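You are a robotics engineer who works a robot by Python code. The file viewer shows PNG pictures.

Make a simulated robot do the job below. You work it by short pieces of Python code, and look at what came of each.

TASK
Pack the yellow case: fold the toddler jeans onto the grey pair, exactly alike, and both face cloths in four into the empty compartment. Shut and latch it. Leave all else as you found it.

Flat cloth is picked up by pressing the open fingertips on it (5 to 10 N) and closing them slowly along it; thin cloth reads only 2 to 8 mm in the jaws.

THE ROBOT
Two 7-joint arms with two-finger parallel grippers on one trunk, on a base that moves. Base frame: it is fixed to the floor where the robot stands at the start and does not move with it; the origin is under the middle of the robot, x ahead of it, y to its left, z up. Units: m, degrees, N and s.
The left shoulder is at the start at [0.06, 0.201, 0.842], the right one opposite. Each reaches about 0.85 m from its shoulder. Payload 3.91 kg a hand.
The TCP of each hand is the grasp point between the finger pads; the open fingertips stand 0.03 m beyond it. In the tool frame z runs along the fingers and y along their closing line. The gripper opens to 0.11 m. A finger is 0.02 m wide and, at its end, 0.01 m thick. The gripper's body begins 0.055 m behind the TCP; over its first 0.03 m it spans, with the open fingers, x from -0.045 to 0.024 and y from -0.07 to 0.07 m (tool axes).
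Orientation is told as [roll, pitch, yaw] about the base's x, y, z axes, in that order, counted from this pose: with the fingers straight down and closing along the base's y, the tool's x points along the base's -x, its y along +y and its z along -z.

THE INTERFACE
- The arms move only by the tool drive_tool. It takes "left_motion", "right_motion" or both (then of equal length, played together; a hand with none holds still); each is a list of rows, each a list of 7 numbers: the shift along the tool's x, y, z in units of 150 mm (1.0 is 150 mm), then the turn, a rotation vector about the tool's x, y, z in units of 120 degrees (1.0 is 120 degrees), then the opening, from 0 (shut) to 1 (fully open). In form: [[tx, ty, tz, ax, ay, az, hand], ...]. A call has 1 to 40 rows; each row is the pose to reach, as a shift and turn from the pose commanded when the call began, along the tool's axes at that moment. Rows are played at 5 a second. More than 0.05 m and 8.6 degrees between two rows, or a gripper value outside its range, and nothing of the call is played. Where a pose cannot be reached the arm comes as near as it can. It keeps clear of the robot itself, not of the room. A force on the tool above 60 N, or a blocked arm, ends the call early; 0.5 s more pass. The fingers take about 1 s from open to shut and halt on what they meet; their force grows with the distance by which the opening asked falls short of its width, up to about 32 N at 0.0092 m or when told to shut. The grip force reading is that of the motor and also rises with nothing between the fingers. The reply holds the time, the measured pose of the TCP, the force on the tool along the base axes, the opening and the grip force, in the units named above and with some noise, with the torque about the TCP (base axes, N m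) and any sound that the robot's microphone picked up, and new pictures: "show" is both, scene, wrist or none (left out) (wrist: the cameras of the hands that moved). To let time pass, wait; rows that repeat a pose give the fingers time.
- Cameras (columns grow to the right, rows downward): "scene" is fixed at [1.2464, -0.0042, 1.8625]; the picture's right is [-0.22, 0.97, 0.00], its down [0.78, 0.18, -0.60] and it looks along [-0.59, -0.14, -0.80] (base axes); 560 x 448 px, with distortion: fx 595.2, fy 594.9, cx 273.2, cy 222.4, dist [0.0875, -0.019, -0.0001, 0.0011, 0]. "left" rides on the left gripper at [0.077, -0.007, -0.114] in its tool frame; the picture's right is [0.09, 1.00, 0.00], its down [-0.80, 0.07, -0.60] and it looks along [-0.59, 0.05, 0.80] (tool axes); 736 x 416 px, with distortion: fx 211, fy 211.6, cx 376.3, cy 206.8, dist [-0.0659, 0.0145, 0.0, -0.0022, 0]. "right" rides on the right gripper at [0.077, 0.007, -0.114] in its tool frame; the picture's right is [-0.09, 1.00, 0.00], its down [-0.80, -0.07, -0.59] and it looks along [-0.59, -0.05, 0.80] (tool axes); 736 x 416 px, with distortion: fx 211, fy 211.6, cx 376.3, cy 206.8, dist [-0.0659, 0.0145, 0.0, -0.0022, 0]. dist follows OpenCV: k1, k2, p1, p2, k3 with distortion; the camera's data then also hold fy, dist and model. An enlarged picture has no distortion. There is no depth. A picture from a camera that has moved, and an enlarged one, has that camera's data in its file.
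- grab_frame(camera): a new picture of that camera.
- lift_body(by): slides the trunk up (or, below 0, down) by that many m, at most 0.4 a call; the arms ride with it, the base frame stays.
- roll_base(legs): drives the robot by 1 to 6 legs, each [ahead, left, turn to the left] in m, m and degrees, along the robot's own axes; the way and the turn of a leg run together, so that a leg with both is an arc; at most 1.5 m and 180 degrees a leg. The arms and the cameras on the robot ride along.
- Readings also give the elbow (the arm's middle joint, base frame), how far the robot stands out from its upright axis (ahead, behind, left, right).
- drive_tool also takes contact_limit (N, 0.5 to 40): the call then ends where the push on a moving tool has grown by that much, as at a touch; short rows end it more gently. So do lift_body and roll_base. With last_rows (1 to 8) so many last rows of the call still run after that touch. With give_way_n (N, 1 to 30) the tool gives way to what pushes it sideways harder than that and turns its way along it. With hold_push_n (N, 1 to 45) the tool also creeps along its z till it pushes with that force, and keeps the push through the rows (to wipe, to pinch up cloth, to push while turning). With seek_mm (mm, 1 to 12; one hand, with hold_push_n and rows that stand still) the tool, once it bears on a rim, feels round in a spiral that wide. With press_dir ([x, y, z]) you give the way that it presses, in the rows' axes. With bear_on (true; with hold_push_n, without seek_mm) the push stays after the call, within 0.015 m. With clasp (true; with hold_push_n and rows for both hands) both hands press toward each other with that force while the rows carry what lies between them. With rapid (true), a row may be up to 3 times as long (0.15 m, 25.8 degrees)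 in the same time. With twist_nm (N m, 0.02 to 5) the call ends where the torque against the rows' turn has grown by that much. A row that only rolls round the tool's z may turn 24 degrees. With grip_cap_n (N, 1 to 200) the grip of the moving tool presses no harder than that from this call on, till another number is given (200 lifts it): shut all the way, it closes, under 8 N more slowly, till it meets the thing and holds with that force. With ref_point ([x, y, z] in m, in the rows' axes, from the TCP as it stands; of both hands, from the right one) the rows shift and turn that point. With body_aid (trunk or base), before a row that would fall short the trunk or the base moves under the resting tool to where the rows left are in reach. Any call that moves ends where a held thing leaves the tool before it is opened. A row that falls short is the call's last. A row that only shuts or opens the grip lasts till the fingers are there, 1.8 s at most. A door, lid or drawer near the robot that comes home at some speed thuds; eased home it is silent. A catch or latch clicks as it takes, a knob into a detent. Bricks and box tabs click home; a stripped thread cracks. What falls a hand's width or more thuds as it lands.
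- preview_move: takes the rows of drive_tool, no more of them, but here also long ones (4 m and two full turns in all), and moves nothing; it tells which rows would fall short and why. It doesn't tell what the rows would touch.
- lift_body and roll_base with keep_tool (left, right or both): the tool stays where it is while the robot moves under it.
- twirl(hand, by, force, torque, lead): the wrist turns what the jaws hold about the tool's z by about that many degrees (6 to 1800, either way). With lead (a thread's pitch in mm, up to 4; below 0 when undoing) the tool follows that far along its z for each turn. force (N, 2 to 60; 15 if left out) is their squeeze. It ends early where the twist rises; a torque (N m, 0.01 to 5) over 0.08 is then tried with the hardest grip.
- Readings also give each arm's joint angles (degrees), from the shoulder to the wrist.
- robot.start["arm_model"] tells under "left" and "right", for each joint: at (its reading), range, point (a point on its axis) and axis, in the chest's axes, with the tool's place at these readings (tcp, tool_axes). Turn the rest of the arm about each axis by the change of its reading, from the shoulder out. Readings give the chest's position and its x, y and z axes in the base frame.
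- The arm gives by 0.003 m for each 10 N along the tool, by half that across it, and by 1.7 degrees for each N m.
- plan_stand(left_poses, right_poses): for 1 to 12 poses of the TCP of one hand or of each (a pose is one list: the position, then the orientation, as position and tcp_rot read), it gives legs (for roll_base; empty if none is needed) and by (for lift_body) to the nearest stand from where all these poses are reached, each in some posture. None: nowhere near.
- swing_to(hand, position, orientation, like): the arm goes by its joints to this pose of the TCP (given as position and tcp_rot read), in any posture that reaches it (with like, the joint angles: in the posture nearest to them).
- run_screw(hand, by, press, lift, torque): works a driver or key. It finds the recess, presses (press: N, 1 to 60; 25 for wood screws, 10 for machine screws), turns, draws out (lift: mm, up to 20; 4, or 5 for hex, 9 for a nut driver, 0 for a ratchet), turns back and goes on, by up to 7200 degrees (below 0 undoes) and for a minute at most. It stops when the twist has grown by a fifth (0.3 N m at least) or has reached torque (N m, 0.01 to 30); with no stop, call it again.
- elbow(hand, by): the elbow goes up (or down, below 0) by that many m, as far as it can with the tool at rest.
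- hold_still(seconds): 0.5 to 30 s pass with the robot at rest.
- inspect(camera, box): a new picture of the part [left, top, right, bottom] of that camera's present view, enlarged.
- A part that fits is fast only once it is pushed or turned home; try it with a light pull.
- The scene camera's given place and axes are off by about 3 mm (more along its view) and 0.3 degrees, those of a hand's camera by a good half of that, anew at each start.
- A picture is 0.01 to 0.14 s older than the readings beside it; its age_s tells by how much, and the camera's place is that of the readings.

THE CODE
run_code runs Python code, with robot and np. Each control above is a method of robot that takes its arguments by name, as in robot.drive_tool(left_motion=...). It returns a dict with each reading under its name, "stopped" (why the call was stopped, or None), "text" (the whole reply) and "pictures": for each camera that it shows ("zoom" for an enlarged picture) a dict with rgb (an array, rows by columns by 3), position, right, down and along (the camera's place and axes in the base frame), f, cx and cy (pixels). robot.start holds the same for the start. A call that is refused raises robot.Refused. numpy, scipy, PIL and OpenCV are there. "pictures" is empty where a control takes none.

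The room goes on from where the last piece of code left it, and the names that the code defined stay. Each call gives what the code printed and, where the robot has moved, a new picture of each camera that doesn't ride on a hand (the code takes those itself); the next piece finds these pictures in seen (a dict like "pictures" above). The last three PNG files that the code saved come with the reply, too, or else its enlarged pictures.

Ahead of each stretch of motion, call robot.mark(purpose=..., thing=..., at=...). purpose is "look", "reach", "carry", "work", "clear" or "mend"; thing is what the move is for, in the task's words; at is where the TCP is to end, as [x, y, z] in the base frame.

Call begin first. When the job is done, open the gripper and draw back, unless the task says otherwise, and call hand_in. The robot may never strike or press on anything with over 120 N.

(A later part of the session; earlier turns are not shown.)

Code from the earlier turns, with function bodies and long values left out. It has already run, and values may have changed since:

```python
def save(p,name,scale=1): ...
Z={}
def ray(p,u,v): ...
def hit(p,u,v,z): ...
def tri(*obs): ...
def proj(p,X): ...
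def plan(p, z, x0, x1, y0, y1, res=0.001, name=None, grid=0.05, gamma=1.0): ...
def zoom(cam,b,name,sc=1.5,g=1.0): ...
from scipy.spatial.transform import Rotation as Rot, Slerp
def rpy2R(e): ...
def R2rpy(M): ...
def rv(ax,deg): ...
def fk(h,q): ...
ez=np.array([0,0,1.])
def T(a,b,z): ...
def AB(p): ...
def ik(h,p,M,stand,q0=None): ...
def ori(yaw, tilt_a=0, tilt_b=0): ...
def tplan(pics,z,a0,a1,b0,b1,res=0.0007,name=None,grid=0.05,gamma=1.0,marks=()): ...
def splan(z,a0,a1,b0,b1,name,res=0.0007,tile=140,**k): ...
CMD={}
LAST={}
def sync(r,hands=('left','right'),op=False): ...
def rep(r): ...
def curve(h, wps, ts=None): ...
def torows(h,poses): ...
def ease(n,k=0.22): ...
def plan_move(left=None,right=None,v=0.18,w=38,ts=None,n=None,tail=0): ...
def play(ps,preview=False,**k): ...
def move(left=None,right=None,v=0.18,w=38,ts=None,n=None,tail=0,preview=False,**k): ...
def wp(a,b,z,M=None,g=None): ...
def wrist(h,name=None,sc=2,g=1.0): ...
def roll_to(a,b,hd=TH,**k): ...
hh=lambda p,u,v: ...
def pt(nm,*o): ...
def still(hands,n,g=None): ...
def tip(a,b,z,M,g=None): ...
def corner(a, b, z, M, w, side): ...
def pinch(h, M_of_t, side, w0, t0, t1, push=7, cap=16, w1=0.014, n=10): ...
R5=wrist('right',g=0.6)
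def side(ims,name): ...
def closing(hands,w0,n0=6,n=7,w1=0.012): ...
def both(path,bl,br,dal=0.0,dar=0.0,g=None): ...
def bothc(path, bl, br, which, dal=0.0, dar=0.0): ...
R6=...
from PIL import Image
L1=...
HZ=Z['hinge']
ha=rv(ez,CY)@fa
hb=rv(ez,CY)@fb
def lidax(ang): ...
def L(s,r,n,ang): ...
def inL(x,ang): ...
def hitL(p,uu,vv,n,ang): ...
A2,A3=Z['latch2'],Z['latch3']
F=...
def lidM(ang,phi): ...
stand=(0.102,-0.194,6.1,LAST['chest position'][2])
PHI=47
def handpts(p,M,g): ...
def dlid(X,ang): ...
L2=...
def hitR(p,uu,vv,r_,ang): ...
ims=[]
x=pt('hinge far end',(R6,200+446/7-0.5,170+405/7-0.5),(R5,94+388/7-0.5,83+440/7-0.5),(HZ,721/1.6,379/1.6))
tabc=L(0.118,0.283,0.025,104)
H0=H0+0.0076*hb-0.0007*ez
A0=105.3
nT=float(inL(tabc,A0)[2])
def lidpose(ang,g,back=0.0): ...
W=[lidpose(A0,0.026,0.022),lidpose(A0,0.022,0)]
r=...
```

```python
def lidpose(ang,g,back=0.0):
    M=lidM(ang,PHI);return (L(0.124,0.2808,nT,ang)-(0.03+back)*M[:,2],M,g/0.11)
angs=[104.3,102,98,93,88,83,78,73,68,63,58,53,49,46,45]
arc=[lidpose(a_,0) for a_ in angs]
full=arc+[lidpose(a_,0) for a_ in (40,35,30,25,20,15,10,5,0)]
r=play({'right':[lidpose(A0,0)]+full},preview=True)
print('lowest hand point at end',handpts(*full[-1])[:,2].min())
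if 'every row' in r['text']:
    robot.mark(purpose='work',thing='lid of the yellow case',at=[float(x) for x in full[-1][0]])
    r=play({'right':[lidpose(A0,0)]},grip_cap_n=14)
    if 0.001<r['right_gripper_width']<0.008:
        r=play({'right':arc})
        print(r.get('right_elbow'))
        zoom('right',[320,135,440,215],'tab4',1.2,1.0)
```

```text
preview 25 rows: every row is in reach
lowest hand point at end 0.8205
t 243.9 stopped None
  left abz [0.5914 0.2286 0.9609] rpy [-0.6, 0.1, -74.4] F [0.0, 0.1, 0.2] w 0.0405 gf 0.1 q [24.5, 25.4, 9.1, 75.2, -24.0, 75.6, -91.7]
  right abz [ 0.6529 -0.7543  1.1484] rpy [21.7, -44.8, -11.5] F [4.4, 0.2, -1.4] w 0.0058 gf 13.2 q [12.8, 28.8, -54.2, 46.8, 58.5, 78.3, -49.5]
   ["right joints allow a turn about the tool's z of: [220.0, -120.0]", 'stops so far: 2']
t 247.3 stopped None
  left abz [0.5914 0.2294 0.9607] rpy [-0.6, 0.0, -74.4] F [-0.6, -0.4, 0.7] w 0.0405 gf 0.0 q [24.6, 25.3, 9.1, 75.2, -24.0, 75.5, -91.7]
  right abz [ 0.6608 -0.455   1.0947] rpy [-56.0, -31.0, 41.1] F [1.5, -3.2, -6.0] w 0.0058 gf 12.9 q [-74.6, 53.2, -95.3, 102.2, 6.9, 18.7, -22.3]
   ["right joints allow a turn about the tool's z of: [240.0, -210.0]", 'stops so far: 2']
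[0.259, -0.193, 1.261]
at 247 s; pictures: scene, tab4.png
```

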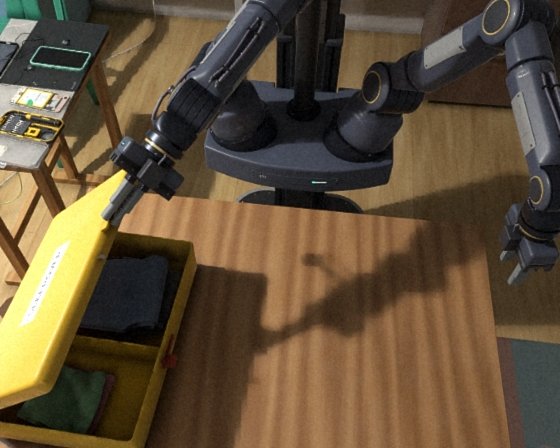

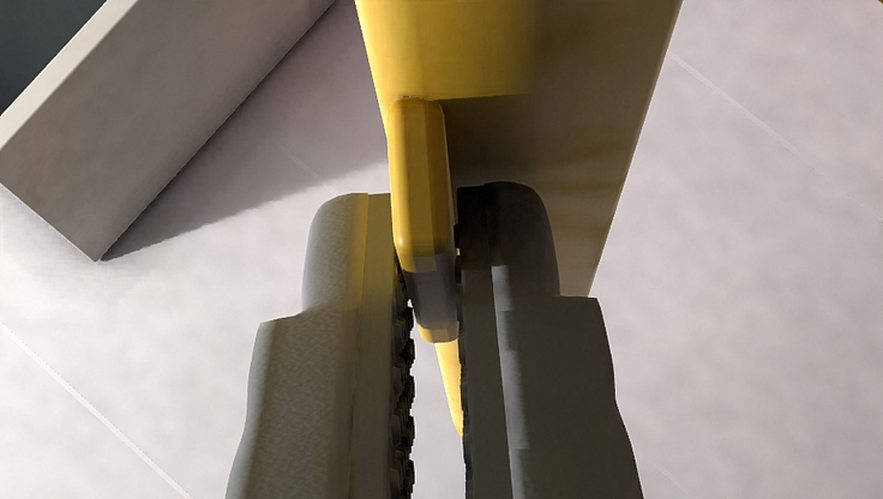

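```python
def lidpose(ang,g,back=0.0,r_=0.2808):
    M=lidM(ang,PHI);return (L(0.124,r_,nT,ang)-(0.03+back)*M[:,2],M,g/0.11)
angs=[43.5,40,35.5,31,26.5,22,17.5,13.5,10,7,4.8,3.2,2,1.2,0.6,0.3]
arc=[lidpose(a_,0,r_=0.2808-0.0014*min(1,(45-a_)/20)) for a_ in angs]
r=play({'right':arc},preview=True)
if 'every row' in r['text']:
    r=play({'right':arc})
    print(r.get('right_elbow'))
    L4=wrist('right','r1.png',g=0.8)
    zoom('right',[300,110,480,230],'tab4',1.6,0.8)
```

```text
preview 16 rows: every row is in reach
t 252.1 stopped None
  left abz [0.5916 0.2298 0.9604] rpy [-0.6, 0.0, -74.4] F [-0.4, -0.1, 0.1] w 0.0405 gf 0.2 q [24.5, 25.4, 9.1, 75.2, -24.0, 75.5, -91.7]
  right abz [ 0.6649 -0.3498  0.8919] rpy [-90.0, -0.1, 51.0] F [2.0, -4.9, -2.2] w 0.0058 gf 13.0 q [-69.4, 95.0, -65.9, 102.2, -67.5, 37.0, 64.4]
   ["right joints allow a turn about the tool's z of: [50.0, -240.0]", 'stops so far: 2']
[0.291, -0.059, 1.062]
at 252 s; pictures: scene, r1.png, tab4.png
```

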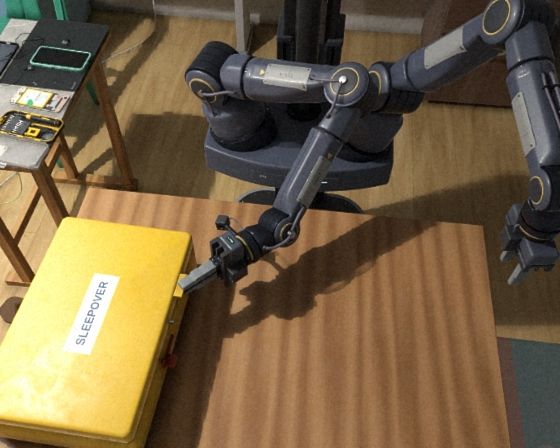

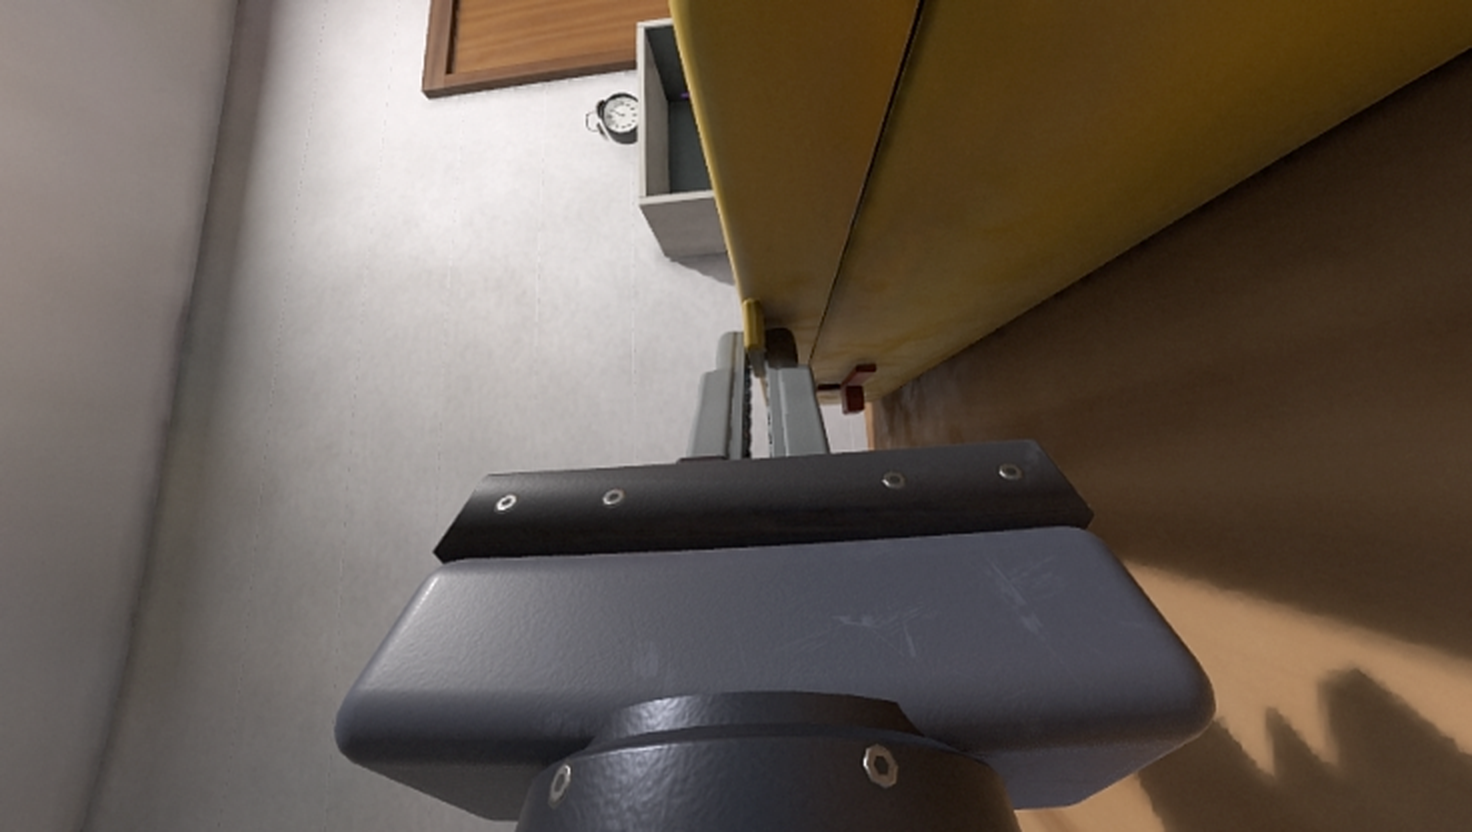

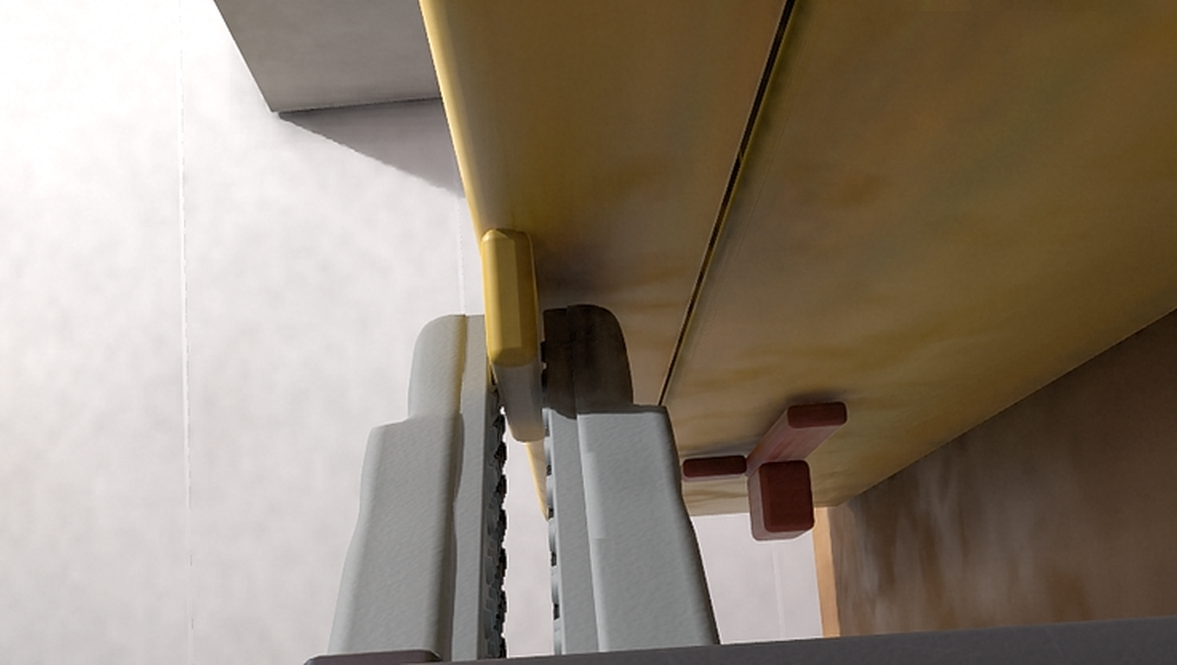

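```python
T4=Z['tab4']
for nm,p4,k in (('knob top out near',(764,531),'knob top out near'),('knob bot out near',(813,529),'knob bot out near'),('knob top in near',(761,463),'knob top in near'),('bar top near in',(789,406),'bar top near in'),('bar top near out',(789,426),'bar top near out'),('prong top near out',(684,476),'prong top near out')):
    p2,p3=F[k];x=pt(nm,(T4,p4[0]/1.6,p4[1]/1.6),(A2,p2[0]/2,p2[1]/2),(A3,p3[0]/2,p3[1]/2));print('     ',inL(x,0))
def hitS(p,uu,vv,s_):
    o,d=ray(p,uu,vv);return inL(o+d*((H0+s_*ha-o)@ha)/(d@ha),0)
print('bar end face',[hitS(T4,u/1.6,v/1.6,0.1896) for u,v in ((788,406),(847,402),(789,427),(848,423))])
print('knob face',[hitS(T4,u/1.6,v/1.6,0.2286) for u,v in ((760,462),(809,461),(763,533),(814,531))])
print('seam',[hitR(T4,u/1.6,v/1.6,0.2692,0) for u,v in ((790,5),(720,222),(667,392))])
```

```text
knob top out near [ 0.7908 -0.3596  0.8396] [0.0002, 0.0006, 0.0005]
      [ 0.2275  0.2927 -0.0252]
knob bot out near [ 0.7918 -0.3596  0.8284] [0.0001, 0.0001, 0.0002]
      [ 0.2285  0.2928 -0.0364]
knob top in near [ 0.7901 -0.375   0.8388] [0.0005, 0.0007, 0.0006]
      [ 0.2272  0.2773 -0.026 ]
bar top near in [ 0.7522 -0.3788  0.8388] [0.0002, 0.0005, 0.0004]
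      [ 0.1894  0.2725 -0.026 ]
bar top near out [ 0.7521 -0.3746  0.8392] [0.0003, 0.0005, 0.0004]
      [ 0.1893  0.2767 -0.0256]
prong top near out [ 0.8069 -0.3768  0.8549] [0.0003, 0.0004, 0.0004]
      [ 0.2441  0.2761 -0.0099]
bar end face [array([ 0.1896,  0.2724, -0.0256]), array([ 0.1896,  0.2725, -0.0371]), array([ 0.1896,  0.2766, -0.0254]), array([ 0.1896,  0.2767, -0.0369])]
knob face [array([ 0.2286,  0.2764, -0.0258]), array([ 0.2286,  0.2771, -0.037 ]), array([ 0.2286,  0.293 , -0.025 ]), array([ 0.2286,  0.2934, -0.0365])]
seam [array([ 0.0535,  0.2692, -0.0015]), array([ 0.0986,  0.2692, -0.0014]), array([ 0.1828,  0.2692, -0.0014])]
at 252 s; pictures: none, as the robot has not moved
```

```python
PS,PN,KR=0.1955,-0.031,0.0438
BETA=47
def hookM(th,beta=None):
    be=np.radians(BETA if beta is None else beta);t_=np.radians(th)
    e=np.cos(t_)*ha+np.sin(t_)*ez;t=-np.sin(t_)*ha+np.cos(t_)*ez
    z=-np.cos(be)*hb-np.sin(be)*t;y=-e
    return np.stack([np.cross(y,z),y,z],1)
def knobpose(th,thh,g,back=0.0,rc=0.2798):
    M=hookM(thh);t_=np.radians(th)
    c=L(PS+KR*np.cos(t_),rc,PN+KR*np.sin(t_),0)
    return (c-0.01*M[:,0]-(0.03+back)*M[:,2],M,g/0.11)
for off in (0,8,12,16,20):
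    q=LAST['right_joint angles'];p_,M_,_=knobpose(0,off,0.03);q,e=ik('right',p_,M_,stand,q)
    print(off,np.round(q),round(e,1),round(np.linalg.norm(p_-0.205*M_[:,2]-T(0.162,-0.394,0.981)),3))
OFF=15
r0=0.2794
W=[lidpose(0.3,0.022,0.0,r0),lidpose(0.3,0.028,0.028,r0),knobpose(25,50,0.036,0.05),knobpose(0,OFF,0.040,0.03)]
rows=plan_move(None,W[1:],0.12,36,None,None,0)['right']
def dcase(X):
    d=X-H0;c=np.stack([d@ha,d@hb,d@ez],1);out=[]
    for lo,hi in (([-0.008,0,-0.085],[0.41,0.2695,0.029]),([0.09,0.269,0.022],[0.146,0.286,0.029]),([0.181,0.269,0.008],[0.192,0.284,0.015]),([0.189,0.272,-0.037],[0.255,0.277,-0.009]),([0.228,0.272,-0.037],[0.251,0.294,-0.025])):
        out.append(round(float(np.linalg.norm(np.maximum(0,np.maximum(np.array(lo)-c,c-np.array(hi))),axis=1).min()),3))
    return out+[round(float(X[:,2].min()-0.78),3)]
for x in rows: print(dcase(handpts(*x)))
r=play({'right':[W[0]]+rows+[knobpose(0,OFF,0.038)]},preview=True)
```

```text
0 [-15.  92.  11.   5. -72. 101. -75.] 19.6 0.672
8 [-17.  92. -24.   5. -38.  96. -70.] 1.4 0.65
12 [-21.  86. -28.  20. -35.  87. -63.] 0.0 0.64
16 [-24.  83. -33.  29. -32.  80. -58.] 0.0 0.629
20 [-28.  82. -39.  35. -28.  74. -54.] 0.0 0.619
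[0.008, 0.0, 0.057, 0.07, 0.111, 0.042]
[0.017, 0.005, 0.07, 0.081, 0.12, 0.042]
[0.025, 0.013, 0.074, 0.085, 0.122, 0.043]
[0.031, 0.018, 0.07, 0.082, 0.116, 0.044]
[0.036, 0.022, 0.058, 0.072, 0.103, 0.046]
[0.04, 0.025, 0.045, 0.061, 0.086, 0.048]
[0.043, 0.035, 0.034, 0.047, 0.069, 0.05]
[0.044, 0.048, 0.031, 0.039, 0.054, 0.053]
[0.045, 0.057, 0.032, 0.037, 0.045, 0.056]
[0.044, 0.059, 0.032, 0.037, 0.041, 0.06]
[0.043, 0.06, 0.034, 0.036, 0.036, 0.062]
[0.042, 0.062, 0.036, 0.034, 0.031, 0.06]
[0.04, 0.063, 0.036, 0.032, 0.026, 0.058]
[0.037, 0.063, 0.035, 0.029, 0.022, 0.056]
[0.034, 0.062, 0.034, 0.027, 0.02, 0.055]
[0.032, 0.061, 0.033, 0.025, 0.019, 0.054]
[0.031, 0.061, 0.033, 0.023, 0.018, 0.054]
preview 19 rows: every row is in reach
at 252 s; pictures: scene
```

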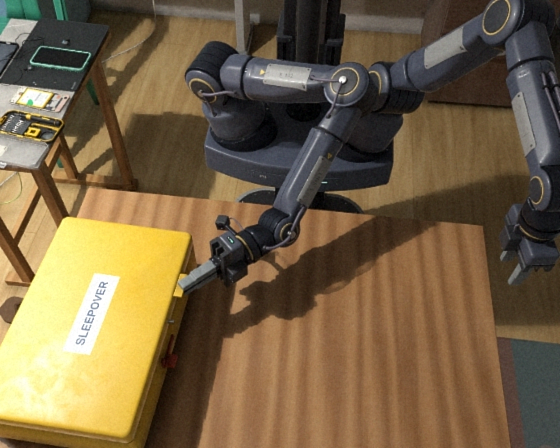

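```python
robot.mark(purpose='reach',thing='latch of the yellow case',at=[float(x) for x in knobpose(0,OFF,0.038)[0]])
r=play({'right':[W[0]]+rows})
L5=wrist('right','r1.png',g=0.7)
u=proj(L5,L(0.22,0.28,-0.02,0))[0];print(u)
zoom('right',[int(u[0]-110),max(0,int(u[1]-62)),int(u[0]+110),max(0,int(u[1]-62))+124],'k1',2,0.65)
```

```text
t 258.1 stopped None
  left abz [0.5915 0.2299 0.9604] rpy [-0.6, 0.0, -74.4] F [-0.5, -0.1, 0.3] w 0.0405 gf 0.0 q [24.6, 25.3, 9.1, 75.4, -24.0, 75.4, -91.7]
  right abz [ 0.7931 -0.3255  0.8698] rpy [-20.2, 41.1, 80.5] F [-0.8, -0.4, 0.0] w 0.0408 gf 0.0 q [-25.5, 80.1, -25.2, 30.8, -39.1, 83.7, -56.5]
   ["right joints allow a turn about the tool's z of: [240.0, -120.0]", 'stops so far: 2']
[392.6003 140.5393]
at 258 s; pictures: scene, r1.png, k1.png
```

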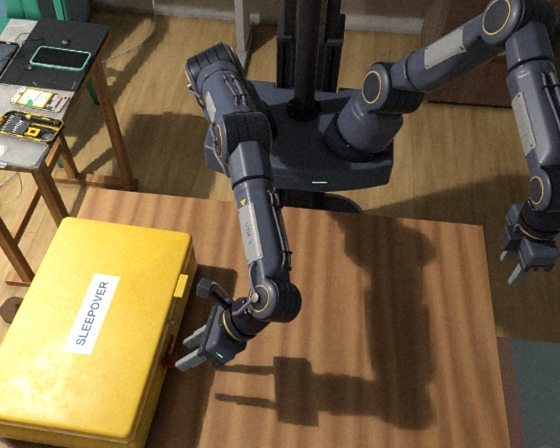

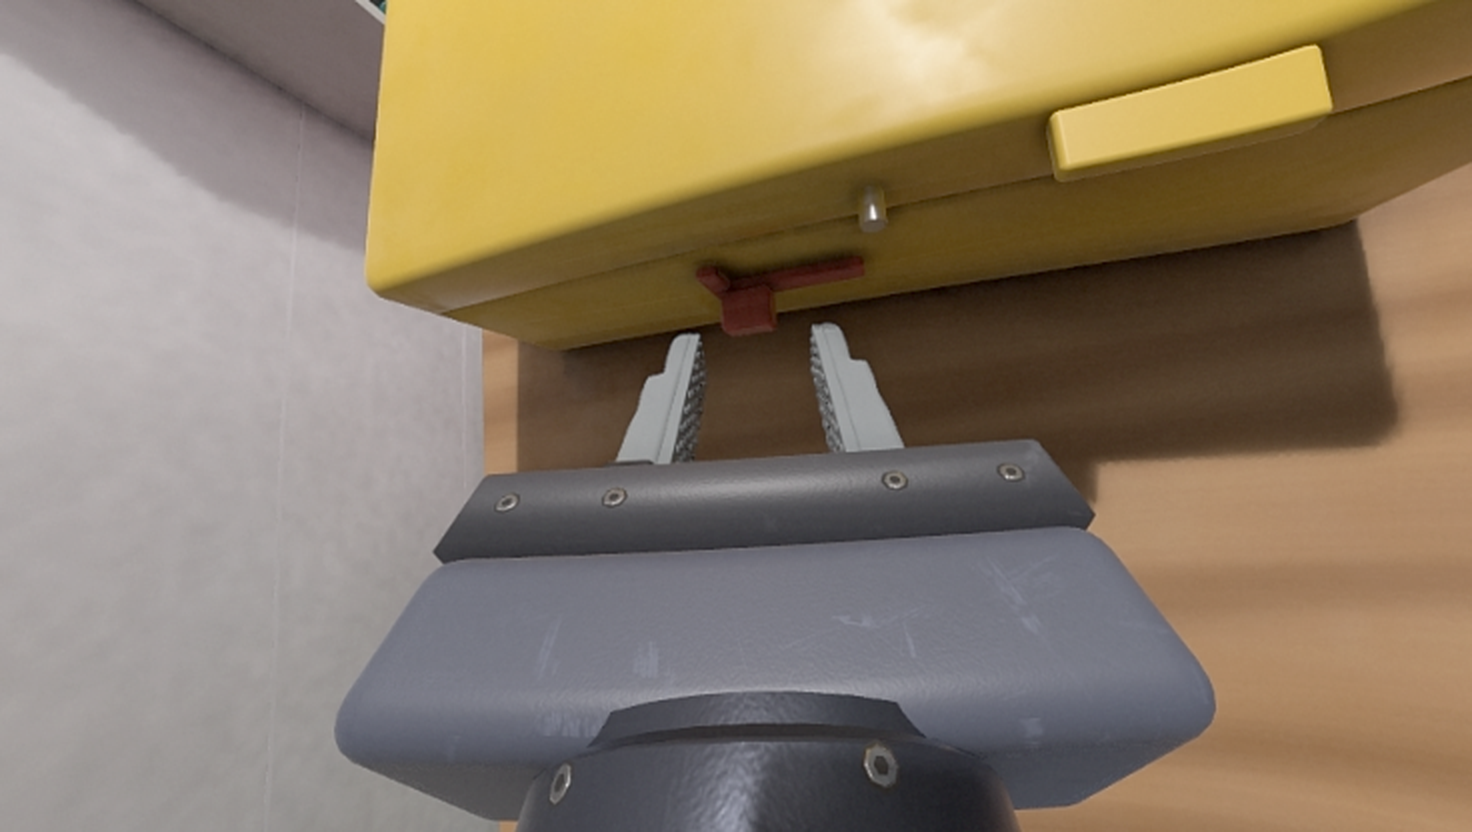

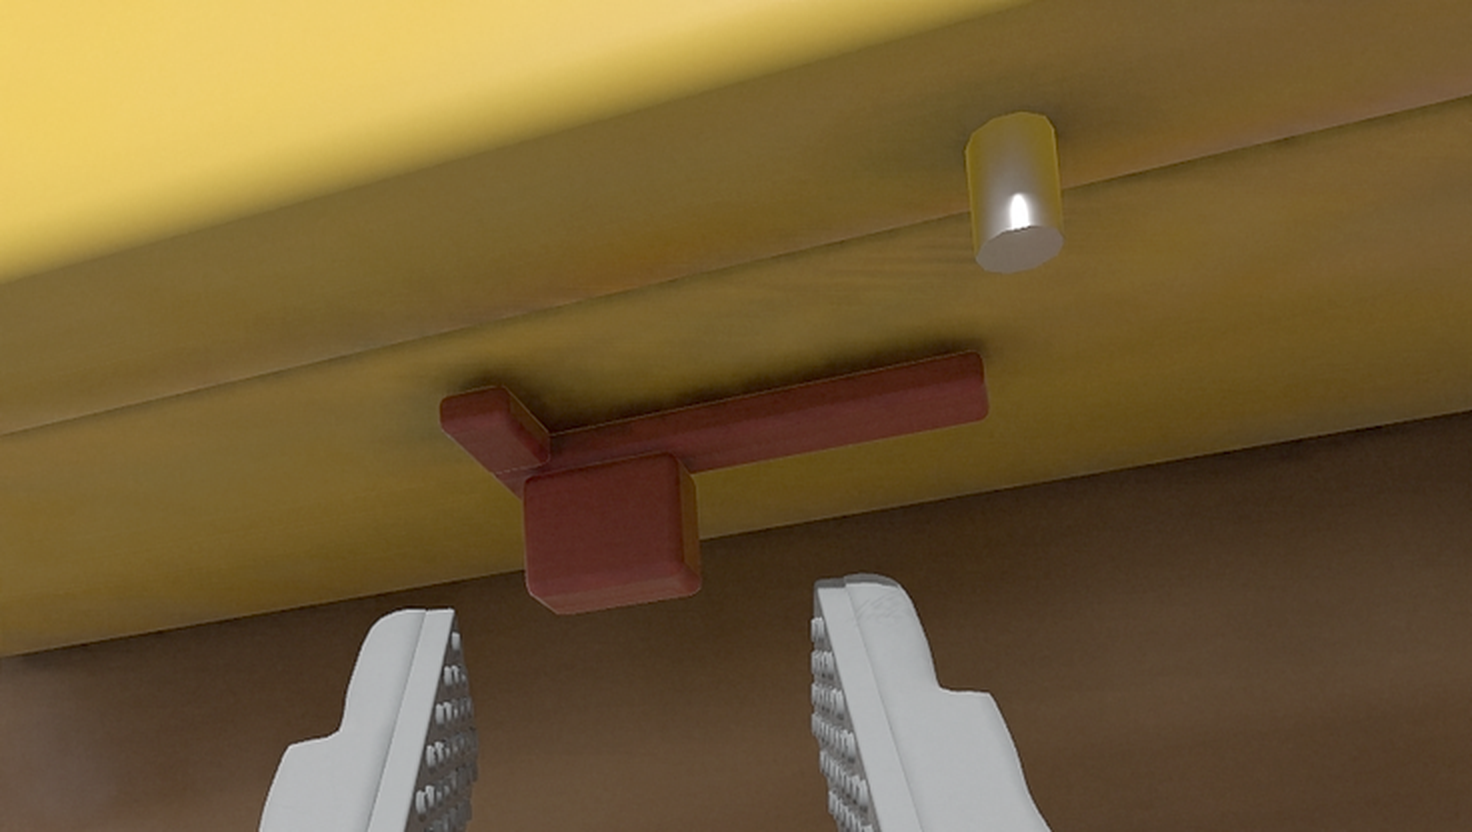

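```python
K1=Z['k1']
def hitN(p,uu,vv,n_): return inL(hit(p,uu,vv,H0[2]+n_),0)
for nm,(u,v) in dict(top_in_far=(524,478),top_in_near=(677,452),top_out_far=(528,597),top_out_near=(685,570),bar_in_near=(982,351)).items(): print(nm,hitN(K1,u/2,v/2,-0.0255))
print('pin root',hitR(K1,1010/2,138/2,0.2692,0),'pin end',hitN(K1,1019/2,249/2,0.0115),'pin edges',hitN(K1,976/2,255/2,0.0115),hitN(K1,1063/2,240/2,0.0115))
print('seam',[hitR(K1,u/2,v/2,0.2692,0) for u,v in ((10,433),(700,272),(1460,98))])
```

```text
top_in_far [ 0.249   0.2776 -0.0255]
top_in_near [ 0.2281  0.2782 -0.0255]
top_out_far [ 0.2495  0.2937 -0.0255]
top_out_near [ 0.2282  0.2937 -0.0255]
bar_in_near [ 0.19    0.2734 -0.0255]
pin root [0.1849 0.2692 0.0082] pin end [0.1852 0.2821 0.0115] pin edges [0.189  0.2817 0.0115] [0.1814 0.2822 0.0115]
seam [array([0.3092, 0.2692, 0.    ]), array([ 0.2178,  0.2692, -0.0016]), array([ 0.1448,  0.2692, -0.0035])]
at 258 s; pictures: none, as the robot has not moved
```

```python
KR=0.0433;RC=0.2808
def kp(th,g,back=0.0): return knobpose(th,OFF+th*0.8,g,back,RC)
r=move(right=[kp(0,0.032)],v=0.05,tail=1)
zoom('right',[300,110,460,200],'k2',1.5,0.65)
sw=[kp(t_,0) for t_ in (2,6,12,19,26,33,40,47,54,61,67,72,75)]
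pv=play({'right':sw+[kp(t_,0) for t_ in (80,85,90,93)]},preview=True)
print(dcase(handpts(*kp(90,0.022))))
```

```text
t 259.7 stopped None
  left abz [0.5914 0.23   0.9604] rpy [-0.6, 0.0, -74.4] F [-0.6, 0.0, 0.2] w 0.0405 gf 0.0 q [24.6, 25.3, 9.1, 75.4, -24.0, 75.4, -91.7]
  right abz [ 0.7983 -0.3457  0.8477] rpy [-19.9, 41.4, 80.7] F [-0.4, -0.4, 0.1] w 0.0309 gf 0.0 q [-23.3, 81.0, -25.5, 31.8, -39.5, 80.8, -56.2]
   ["right joints allow a turn about the tool's z of: [240.0, -120.0]", 'stops so far: 2']
preview 17 rows: every row is in reach
[0.011, 0.032, 0.007, 0.004, 0.025, 0.028]
at 260 s; pictures: scene, k2.png
```

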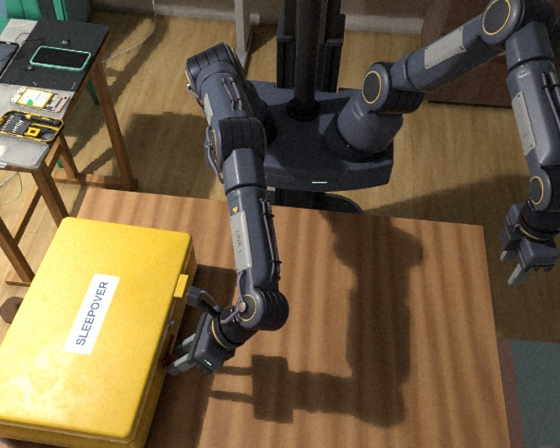

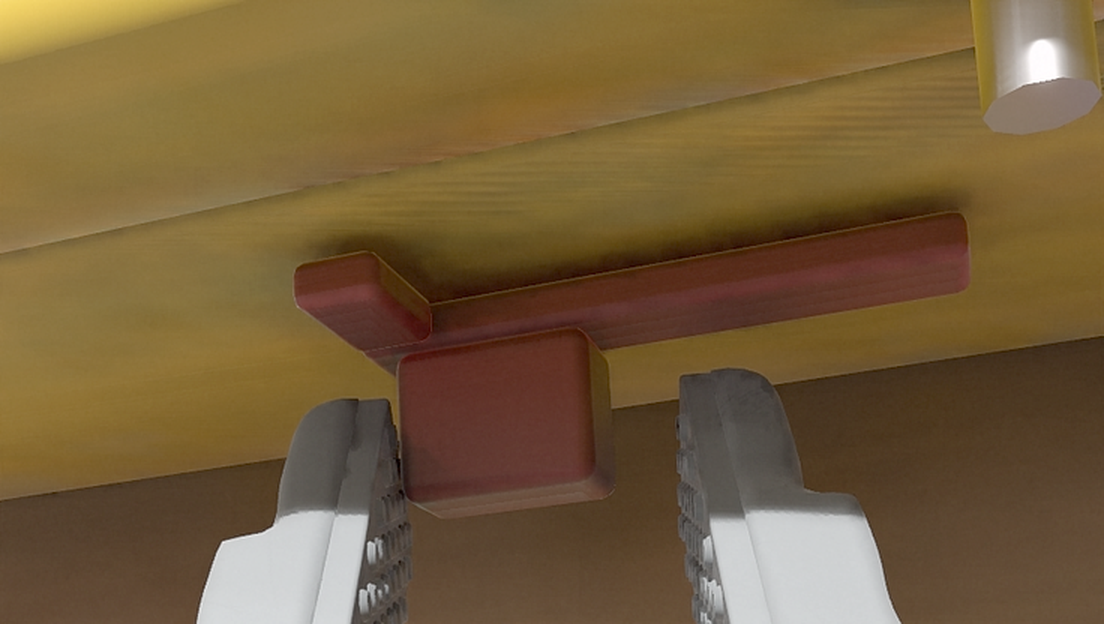

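```python
pm=np.array(LAST['right_position']);Mm=rpy2R(LAST['right_tcp_rot']);pc,Mc,_=CMD['right']
print('err tcp',(Mc.T@(pm-pc)).round(4),'rot',np.degrees(Rot.from_matrix(Mc.T@Mm).as_rotvec()).round(2))
K2=Z['k2']
for nm,(u,v) in dict(top_in_far=(398,356),top_in_near=(585,328),top_out_far=(405,503),top_out_near=(597,480),bar_in_near=(968,212)).items():
    x=hit(K2,u/1.5,v/1.5,H0[2]-0.0255);print(nm,inL(x,0),(Mm.T@(x-pm)).round(4))
for nm,(u,v) in dict(far=(390,400),near=(680,375)).items():
    o,d=ray(K2,u/1.5,v/1.5);t=((pm+0.03*Mm[:,2]-o)@Mm[:,2])/(d@Mm[:,2]);print(nm,(Mm.T@(o+d*t-pm)).round(4))
```

```text
err tcp [0.0008 0.0005 0.0016] rot [-0.24  0.19 -0.04]
top_in_far [ 0.2492  0.2771 -0.0255] [ 0.0136 -0.012   0.029 ]
top_in_near [ 0.2283  0.2778 -0.0255] [0.0168 0.0082 0.0247]
top_out_far [ 0.2494  0.2933 -0.0255] [ 0.0017 -0.0122  0.018 ]
top_out_near [ 0.2282  0.2938 -0.0255] [0.0051 0.0083 0.0137]
bar_in_near [ 0.1899  0.2732 -0.0255] [0.0269 0.0453 0.0207]
far [ 0.008  -0.0138  0.03  ]
near [0.0082 0.0183 0.03  ]
at 260 s; pictures: none, as the robot has not moved
```

```python
PS,PN,RC=0.1980,-0.0293,0.2812
robot.mark(purpose='work',thing='latch of the yellow case',at=[float(x) for x in kp(90,0)[0]])
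r=play({'right':[kp(0,0.027),kp(0,0)]},grip_cap_n=9)
if 0.017<r['right_gripper_width']<0.028:
    sw=[kp(t_,0) for t_ in (2,6,12,19,26,33,40,47,54,61,67,72,75)]
    r=play({'right':sw},contact_limit=9)
    print(r.get('right_elbow'))
    zoom('right',[290,110,470,220],'k3',1.5,0.65)
```

```text
t 260.6 stopped None
  left abz [0.5916 0.23   0.9603] rpy [-0.6, 0.0, -74.4] F [-0.5, -0.1, 0.1] w 0.0405 gf 0.1 q [24.6, 25.3, 9.1, 75.4, -24.0, 75.4, -91.7]
  right abz [ 0.8009 -0.3447  0.8502] rpy [-20.4, 41.3, 80.4] F [2.2, -0.1, 0.5] w 0.0241 gf 6.8 q [-23.2, 81.3, -25.5, 30.7, -39.5, 81.2, -56.4]
   ["right joints allow a turn about the tool's z of: [240.0, -120.0]", 'stops so far: 2']
t 263.9 stopped None
  left abz [0.5913 0.23   0.9605] rpy [-0.6, 0.0, -74.4] F [-0.2, -0.1, 0.2] w 0.0405 gf 0.0 q [24.5, 25.3, 9.1, 75.3, -24.0, 75.5, -91.7]
  right abz [ 0.7574 -0.3439  0.8807] rpy [-79.0, 10.1, 52.2] F [-1.0, -0.4, -2.4] w 0.0218 gf 8.7 q [-53.5, 85.1, -59.5, 81.6, -63.3, 39.5, 34.1]
   ["right joints allow a turn about the tool's z of: [200.0, -210.0]", 'stops so far: 2']
[0.379, -0.112, 1.102]
at 264 s; pictures: scene, k3.png
```

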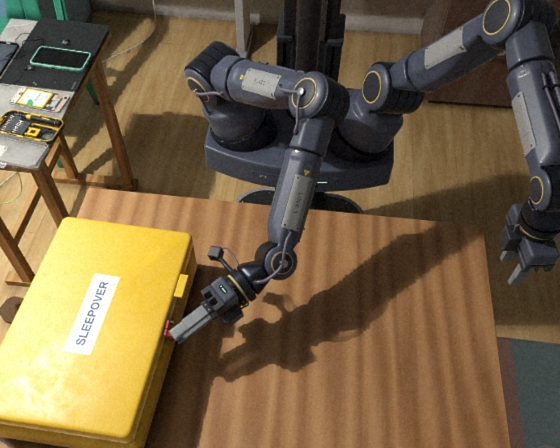

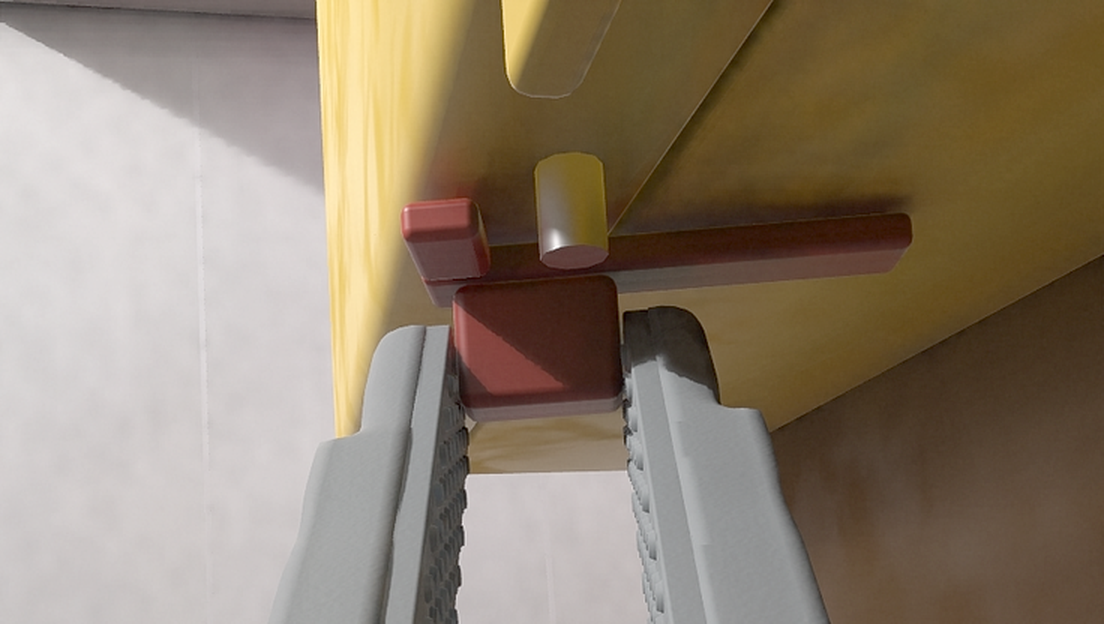

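```python
sw=[knobpose(t_,min(t_,90),0,0,RC) for t_ in (77.5,80,82.5,85,87,89,90.5,92,93.5,95)]
r=play({'right':sw},contact_limit=4.5)
print(r['text'])
zoom('right',[290,110,470,220],'k4',1.5,0.65)
pm=np.array(r['right_position']);Mm=rpy2R(r['right_tcp_rot']);print(inL(pm+0.03*Mm[:,2]+0.01*Mm[:,0],0))
```

```text
t 266.2 stopped stopped in row 9 (right hand): the force on the tool changed by as much as was asked; the commanded pose now lies on the row's line, as far along as the tool got
  left abz [0.5913 0.23   0.9604] rpy [-0.6, 0.0, -74.4] F [-0.3, -0.2, 0.3] w 0.0405 gf 0.0 q [24.5, 25.3, 9.1, 75.3, -24.0, 75.5, -91.6]
  right abz [ 0.7456 -0.3435  0.878 ] rpy [-90.0, 0.1, 51.2] F [-0.4, -0.5, -2.8] w 0.0218 gf 8.5 q [-57.0, 95.7, -66.1, 83.7, -64.8, 40.8, 55.1]
   ["right joints allow a turn about the tool's z of: [150.0, -230.0]", 'stops so far: 2', "stopped in row 9 (right hand): the force on the tool changed by as much as was asked; the commanded pose now lies on the row's line, as far along as the tool got"]
time: 266.2
left_position: [0.5645, 0.2896, 0.9604]
left_tcp_rot: [-0.6, 0.0, -74.4]
left_ft_force: [-0.3, -0.2, 0.3]
left_wrist_torque: [0.03, -0.03, -0.01]
left_gripper_width: 0.0405
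left_grasp_force: 0.0
left_joint angles: [24.5, 25.3, 9.1, 75.3, -24.0, 75.5, -91.6]
left_elbow: [0.276, 0.199, 1.248]
right_position: [0.777, -0.265, 0.878]
right_tcp_rot: [-90.0, 0.1, 51.2]
right_ft_force: [-0.4, -0.5, -2.8]
right_wrist_torque: [0.06, 0.04, 0.0]
right_gripper_width: 0.0218
right_grasp_force: 8.5
right_joint angles: [-57.0, 95.7, -66.1, 83.7, -64.8, 40.8, 55.1]
right_elbow: [0.358, -0.081, 1.047]
right joints allow a turn about the tool's z of: [150.0, -230.0]
trunk travel left (down, up): [-0.426, 0.164]
robot x, y, heading: [0.1213, -0.1826, 6.1]
stands out: [0.67, 0.29, 0.52, 0.3]
chest position: [0.1268, -0.1804, 0.9814]
chest axes: [[0.9943, 0.1069, -0.0022], [-0.1069, 0.9943, -0.0014], [0.0021, 0.0016, 1.0]]
stops so far: 2
stopped in row 9 (right hand): the force on the tool changed by as much as was asked; the commanded pose now lies on the row's line, as far along as the tool got
[0.197  0.2798 0.0132]
at 266 s; pictures: scene, k4.png
```

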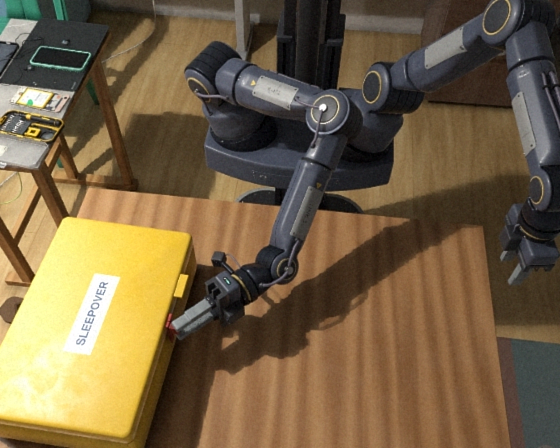

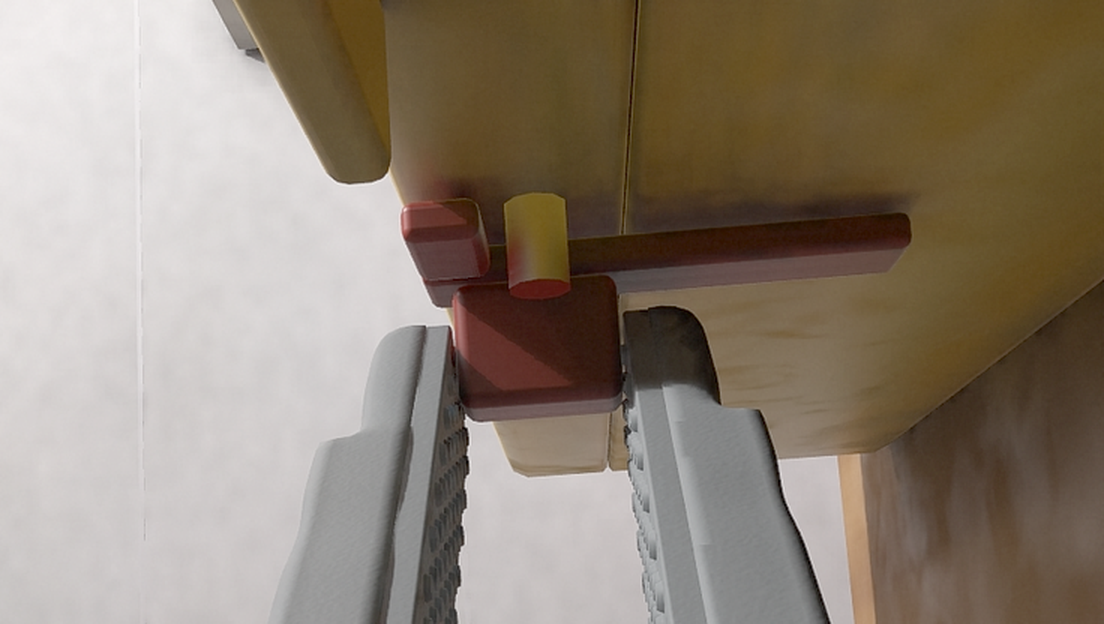

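```python
p0,M0,_=CMD['right']
W=[(p0-0.02*M0[:,2],M0,0.042/0.11),(p0-0.06*M0[:,2]+0.03*hb+0.02*ez,hookM(84,36),0.055/0.11)]
rows=plan_move(None,W,0.12,36,None,None,0)['right']
for x in rows: print(dcase(handpts(*x)))
pv=play({'right':[(p0,M0,0.036/0.11)]+rows},preview=True)
if 'every row' in pv['text']:
    robot.mark(purpose='clear',thing='latch of the yellow case',at=[float(x) for x in W[-1][0]])
    r=play({'right':[(p0,M0,0.036/0.11)]+rows})
    L6=wrist('right','r1.png',g=0.7)
    u=proj(L6,L(0.195,0.277,0.0,0))[0];print(u)
    zoom('right',[int(u[0]-70),max(0,int(u[1]-40)),int(u[0]+70),max(0,int(u[1]-40))+80],'k5',2,0.65)
    zoom('scene',[135,290,215,370],'k6',1.6,0.7)
```

```text
[0.018, 0.03, 0.008, 0.01, 0.032, 0.028]
[0.033, 0.034, 0.026, 0.03, 0.047, 0.029]
[0.05, 0.04, 0.043, 0.051, 0.066, 0.034]
[0.068, 0.056, 0.063, 0.073, 0.086, 0.042]
[0.079, 0.065, 0.074, 0.085, 0.097, 0.048]
preview 6 rows: every row is in reach
t 268.3 stopped None
  left abz [0.5915 0.2299 0.9603] rpy [-0.6, 0.0, -74.4] F [-0.2, -0.2, 0.0] w 0.0405 gf 0.0 q [24.5, 25.4, 9.1, 75.3, -24.0, 75.5, -91.6]
  right abz [ 0.7041 -0.2711  0.8982] rpy [-86.6, 4.8, 40.2] F [-0.1, -0.7, 0.0] w 0.0547 gf 0.0 q [-60.6, 88.9, -54.8, 74.5, -51.3, 63.4, 32.6]
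   ["right joints allow a turn about the tool's z of: [170.0, -210.0]", 'stops so far: 2']
[399.8814 126.1941]
at 268 s; pictures: scene, r1.png, k5.png, k6.png
```

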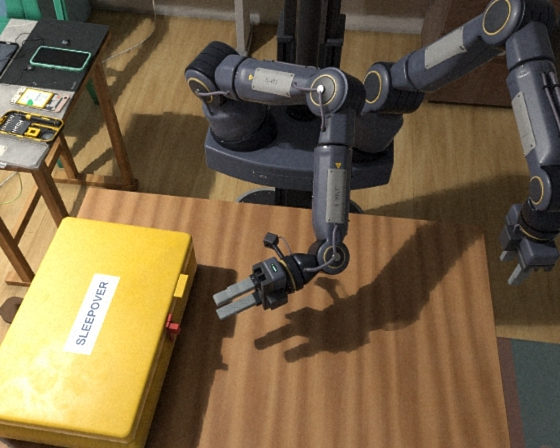

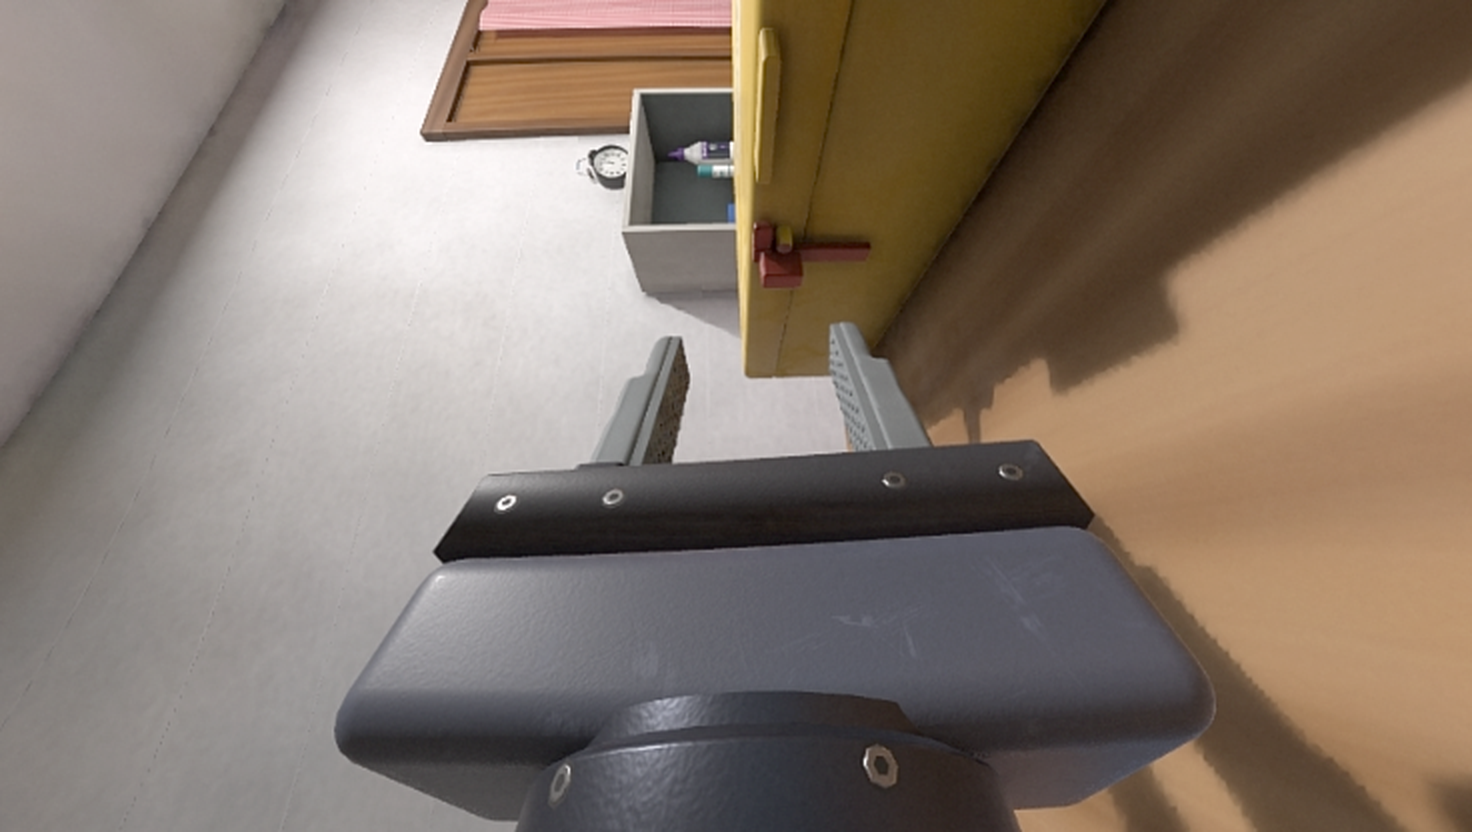

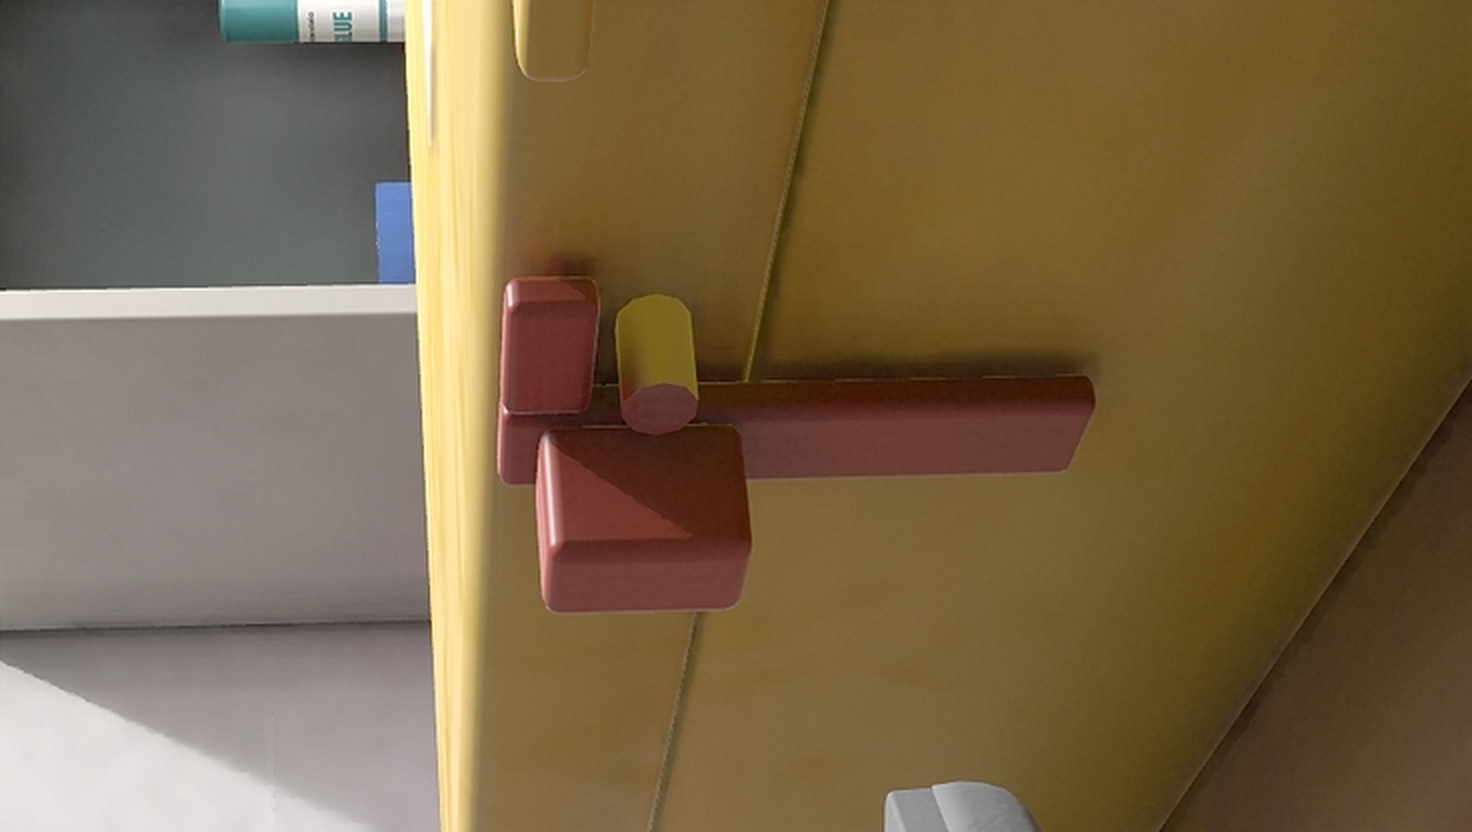

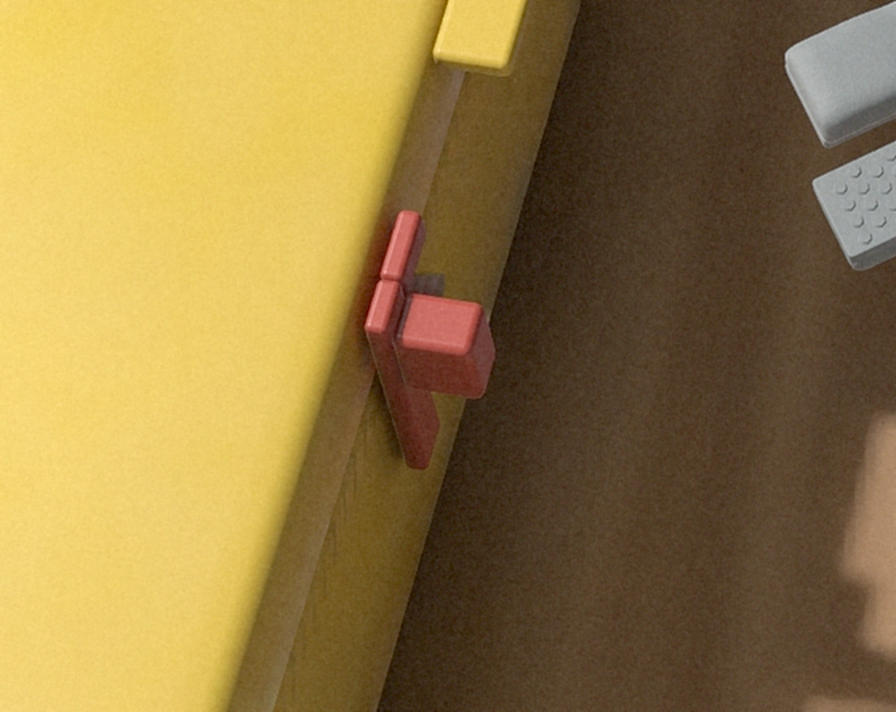

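```python
K5=Z['k5']
a_=hitR(K5,502/2,484/2,0.277,0);b_=hitR(K5,1068/2,471/2,0.277,0);print(a_,b_,'hook angle',np.degrees(np.arctan2(a_[2]-b_[2],a_[0]-b_[0])))
print('prong tip',hitR(K5,550/2,302/2,0.277,0),'pin end',hitR(K5,659/2,408/2,0.282,0))
W=[wp(0.63,-0.22,0.99,hookM(66,42),0.07)]
pv=move(right=W,preview=True)
if 'every row' in pv['text']:
    robot.mark(purpose='clear',thing='yellow case',at=[float(x) for x in W[-1][0]])
    r=move(right=W)
    zoom('scene',[0,200,260,448],'fin',1.5,0.8)
    zoom('scene',[135,290,215,370],'k6',1.2,0.7)
```

```text
[0.2029 0.277  0.0248] [ 0.2029  0.277  -0.0386] hook angle 90.0
prong tip [0.1756 0.277  0.021 ] pin end [0.1851 0.282  0.0096]
preview 5 rows: every row is in reach
t 270.0 stopped None
  left abz [0.5914 0.23   0.9604] rpy [-0.6, 0.0, -74.4] F [0.1, -0.4, 0.4] w 0.0405 gf 0.1 q [24.5, 25.4, 9.1, 75.2, -24.0, 75.5, -91.6]
  right abz [ 0.6299 -0.2196  0.9907] rpy [-73.5, 17.6, 48.8] F [0.1, -0.2, -0.4] w 0.0707 gf 0.0 q [-73.3, 67.5, -48.5, 85.2, -50.0, 67.1, 8.8]
   ["right joints allow a turn about the tool's z of: [170.0, -190.0]", 'stops so far: 2']
at 270 s; pictures: scene, fin.png, k6.png
```

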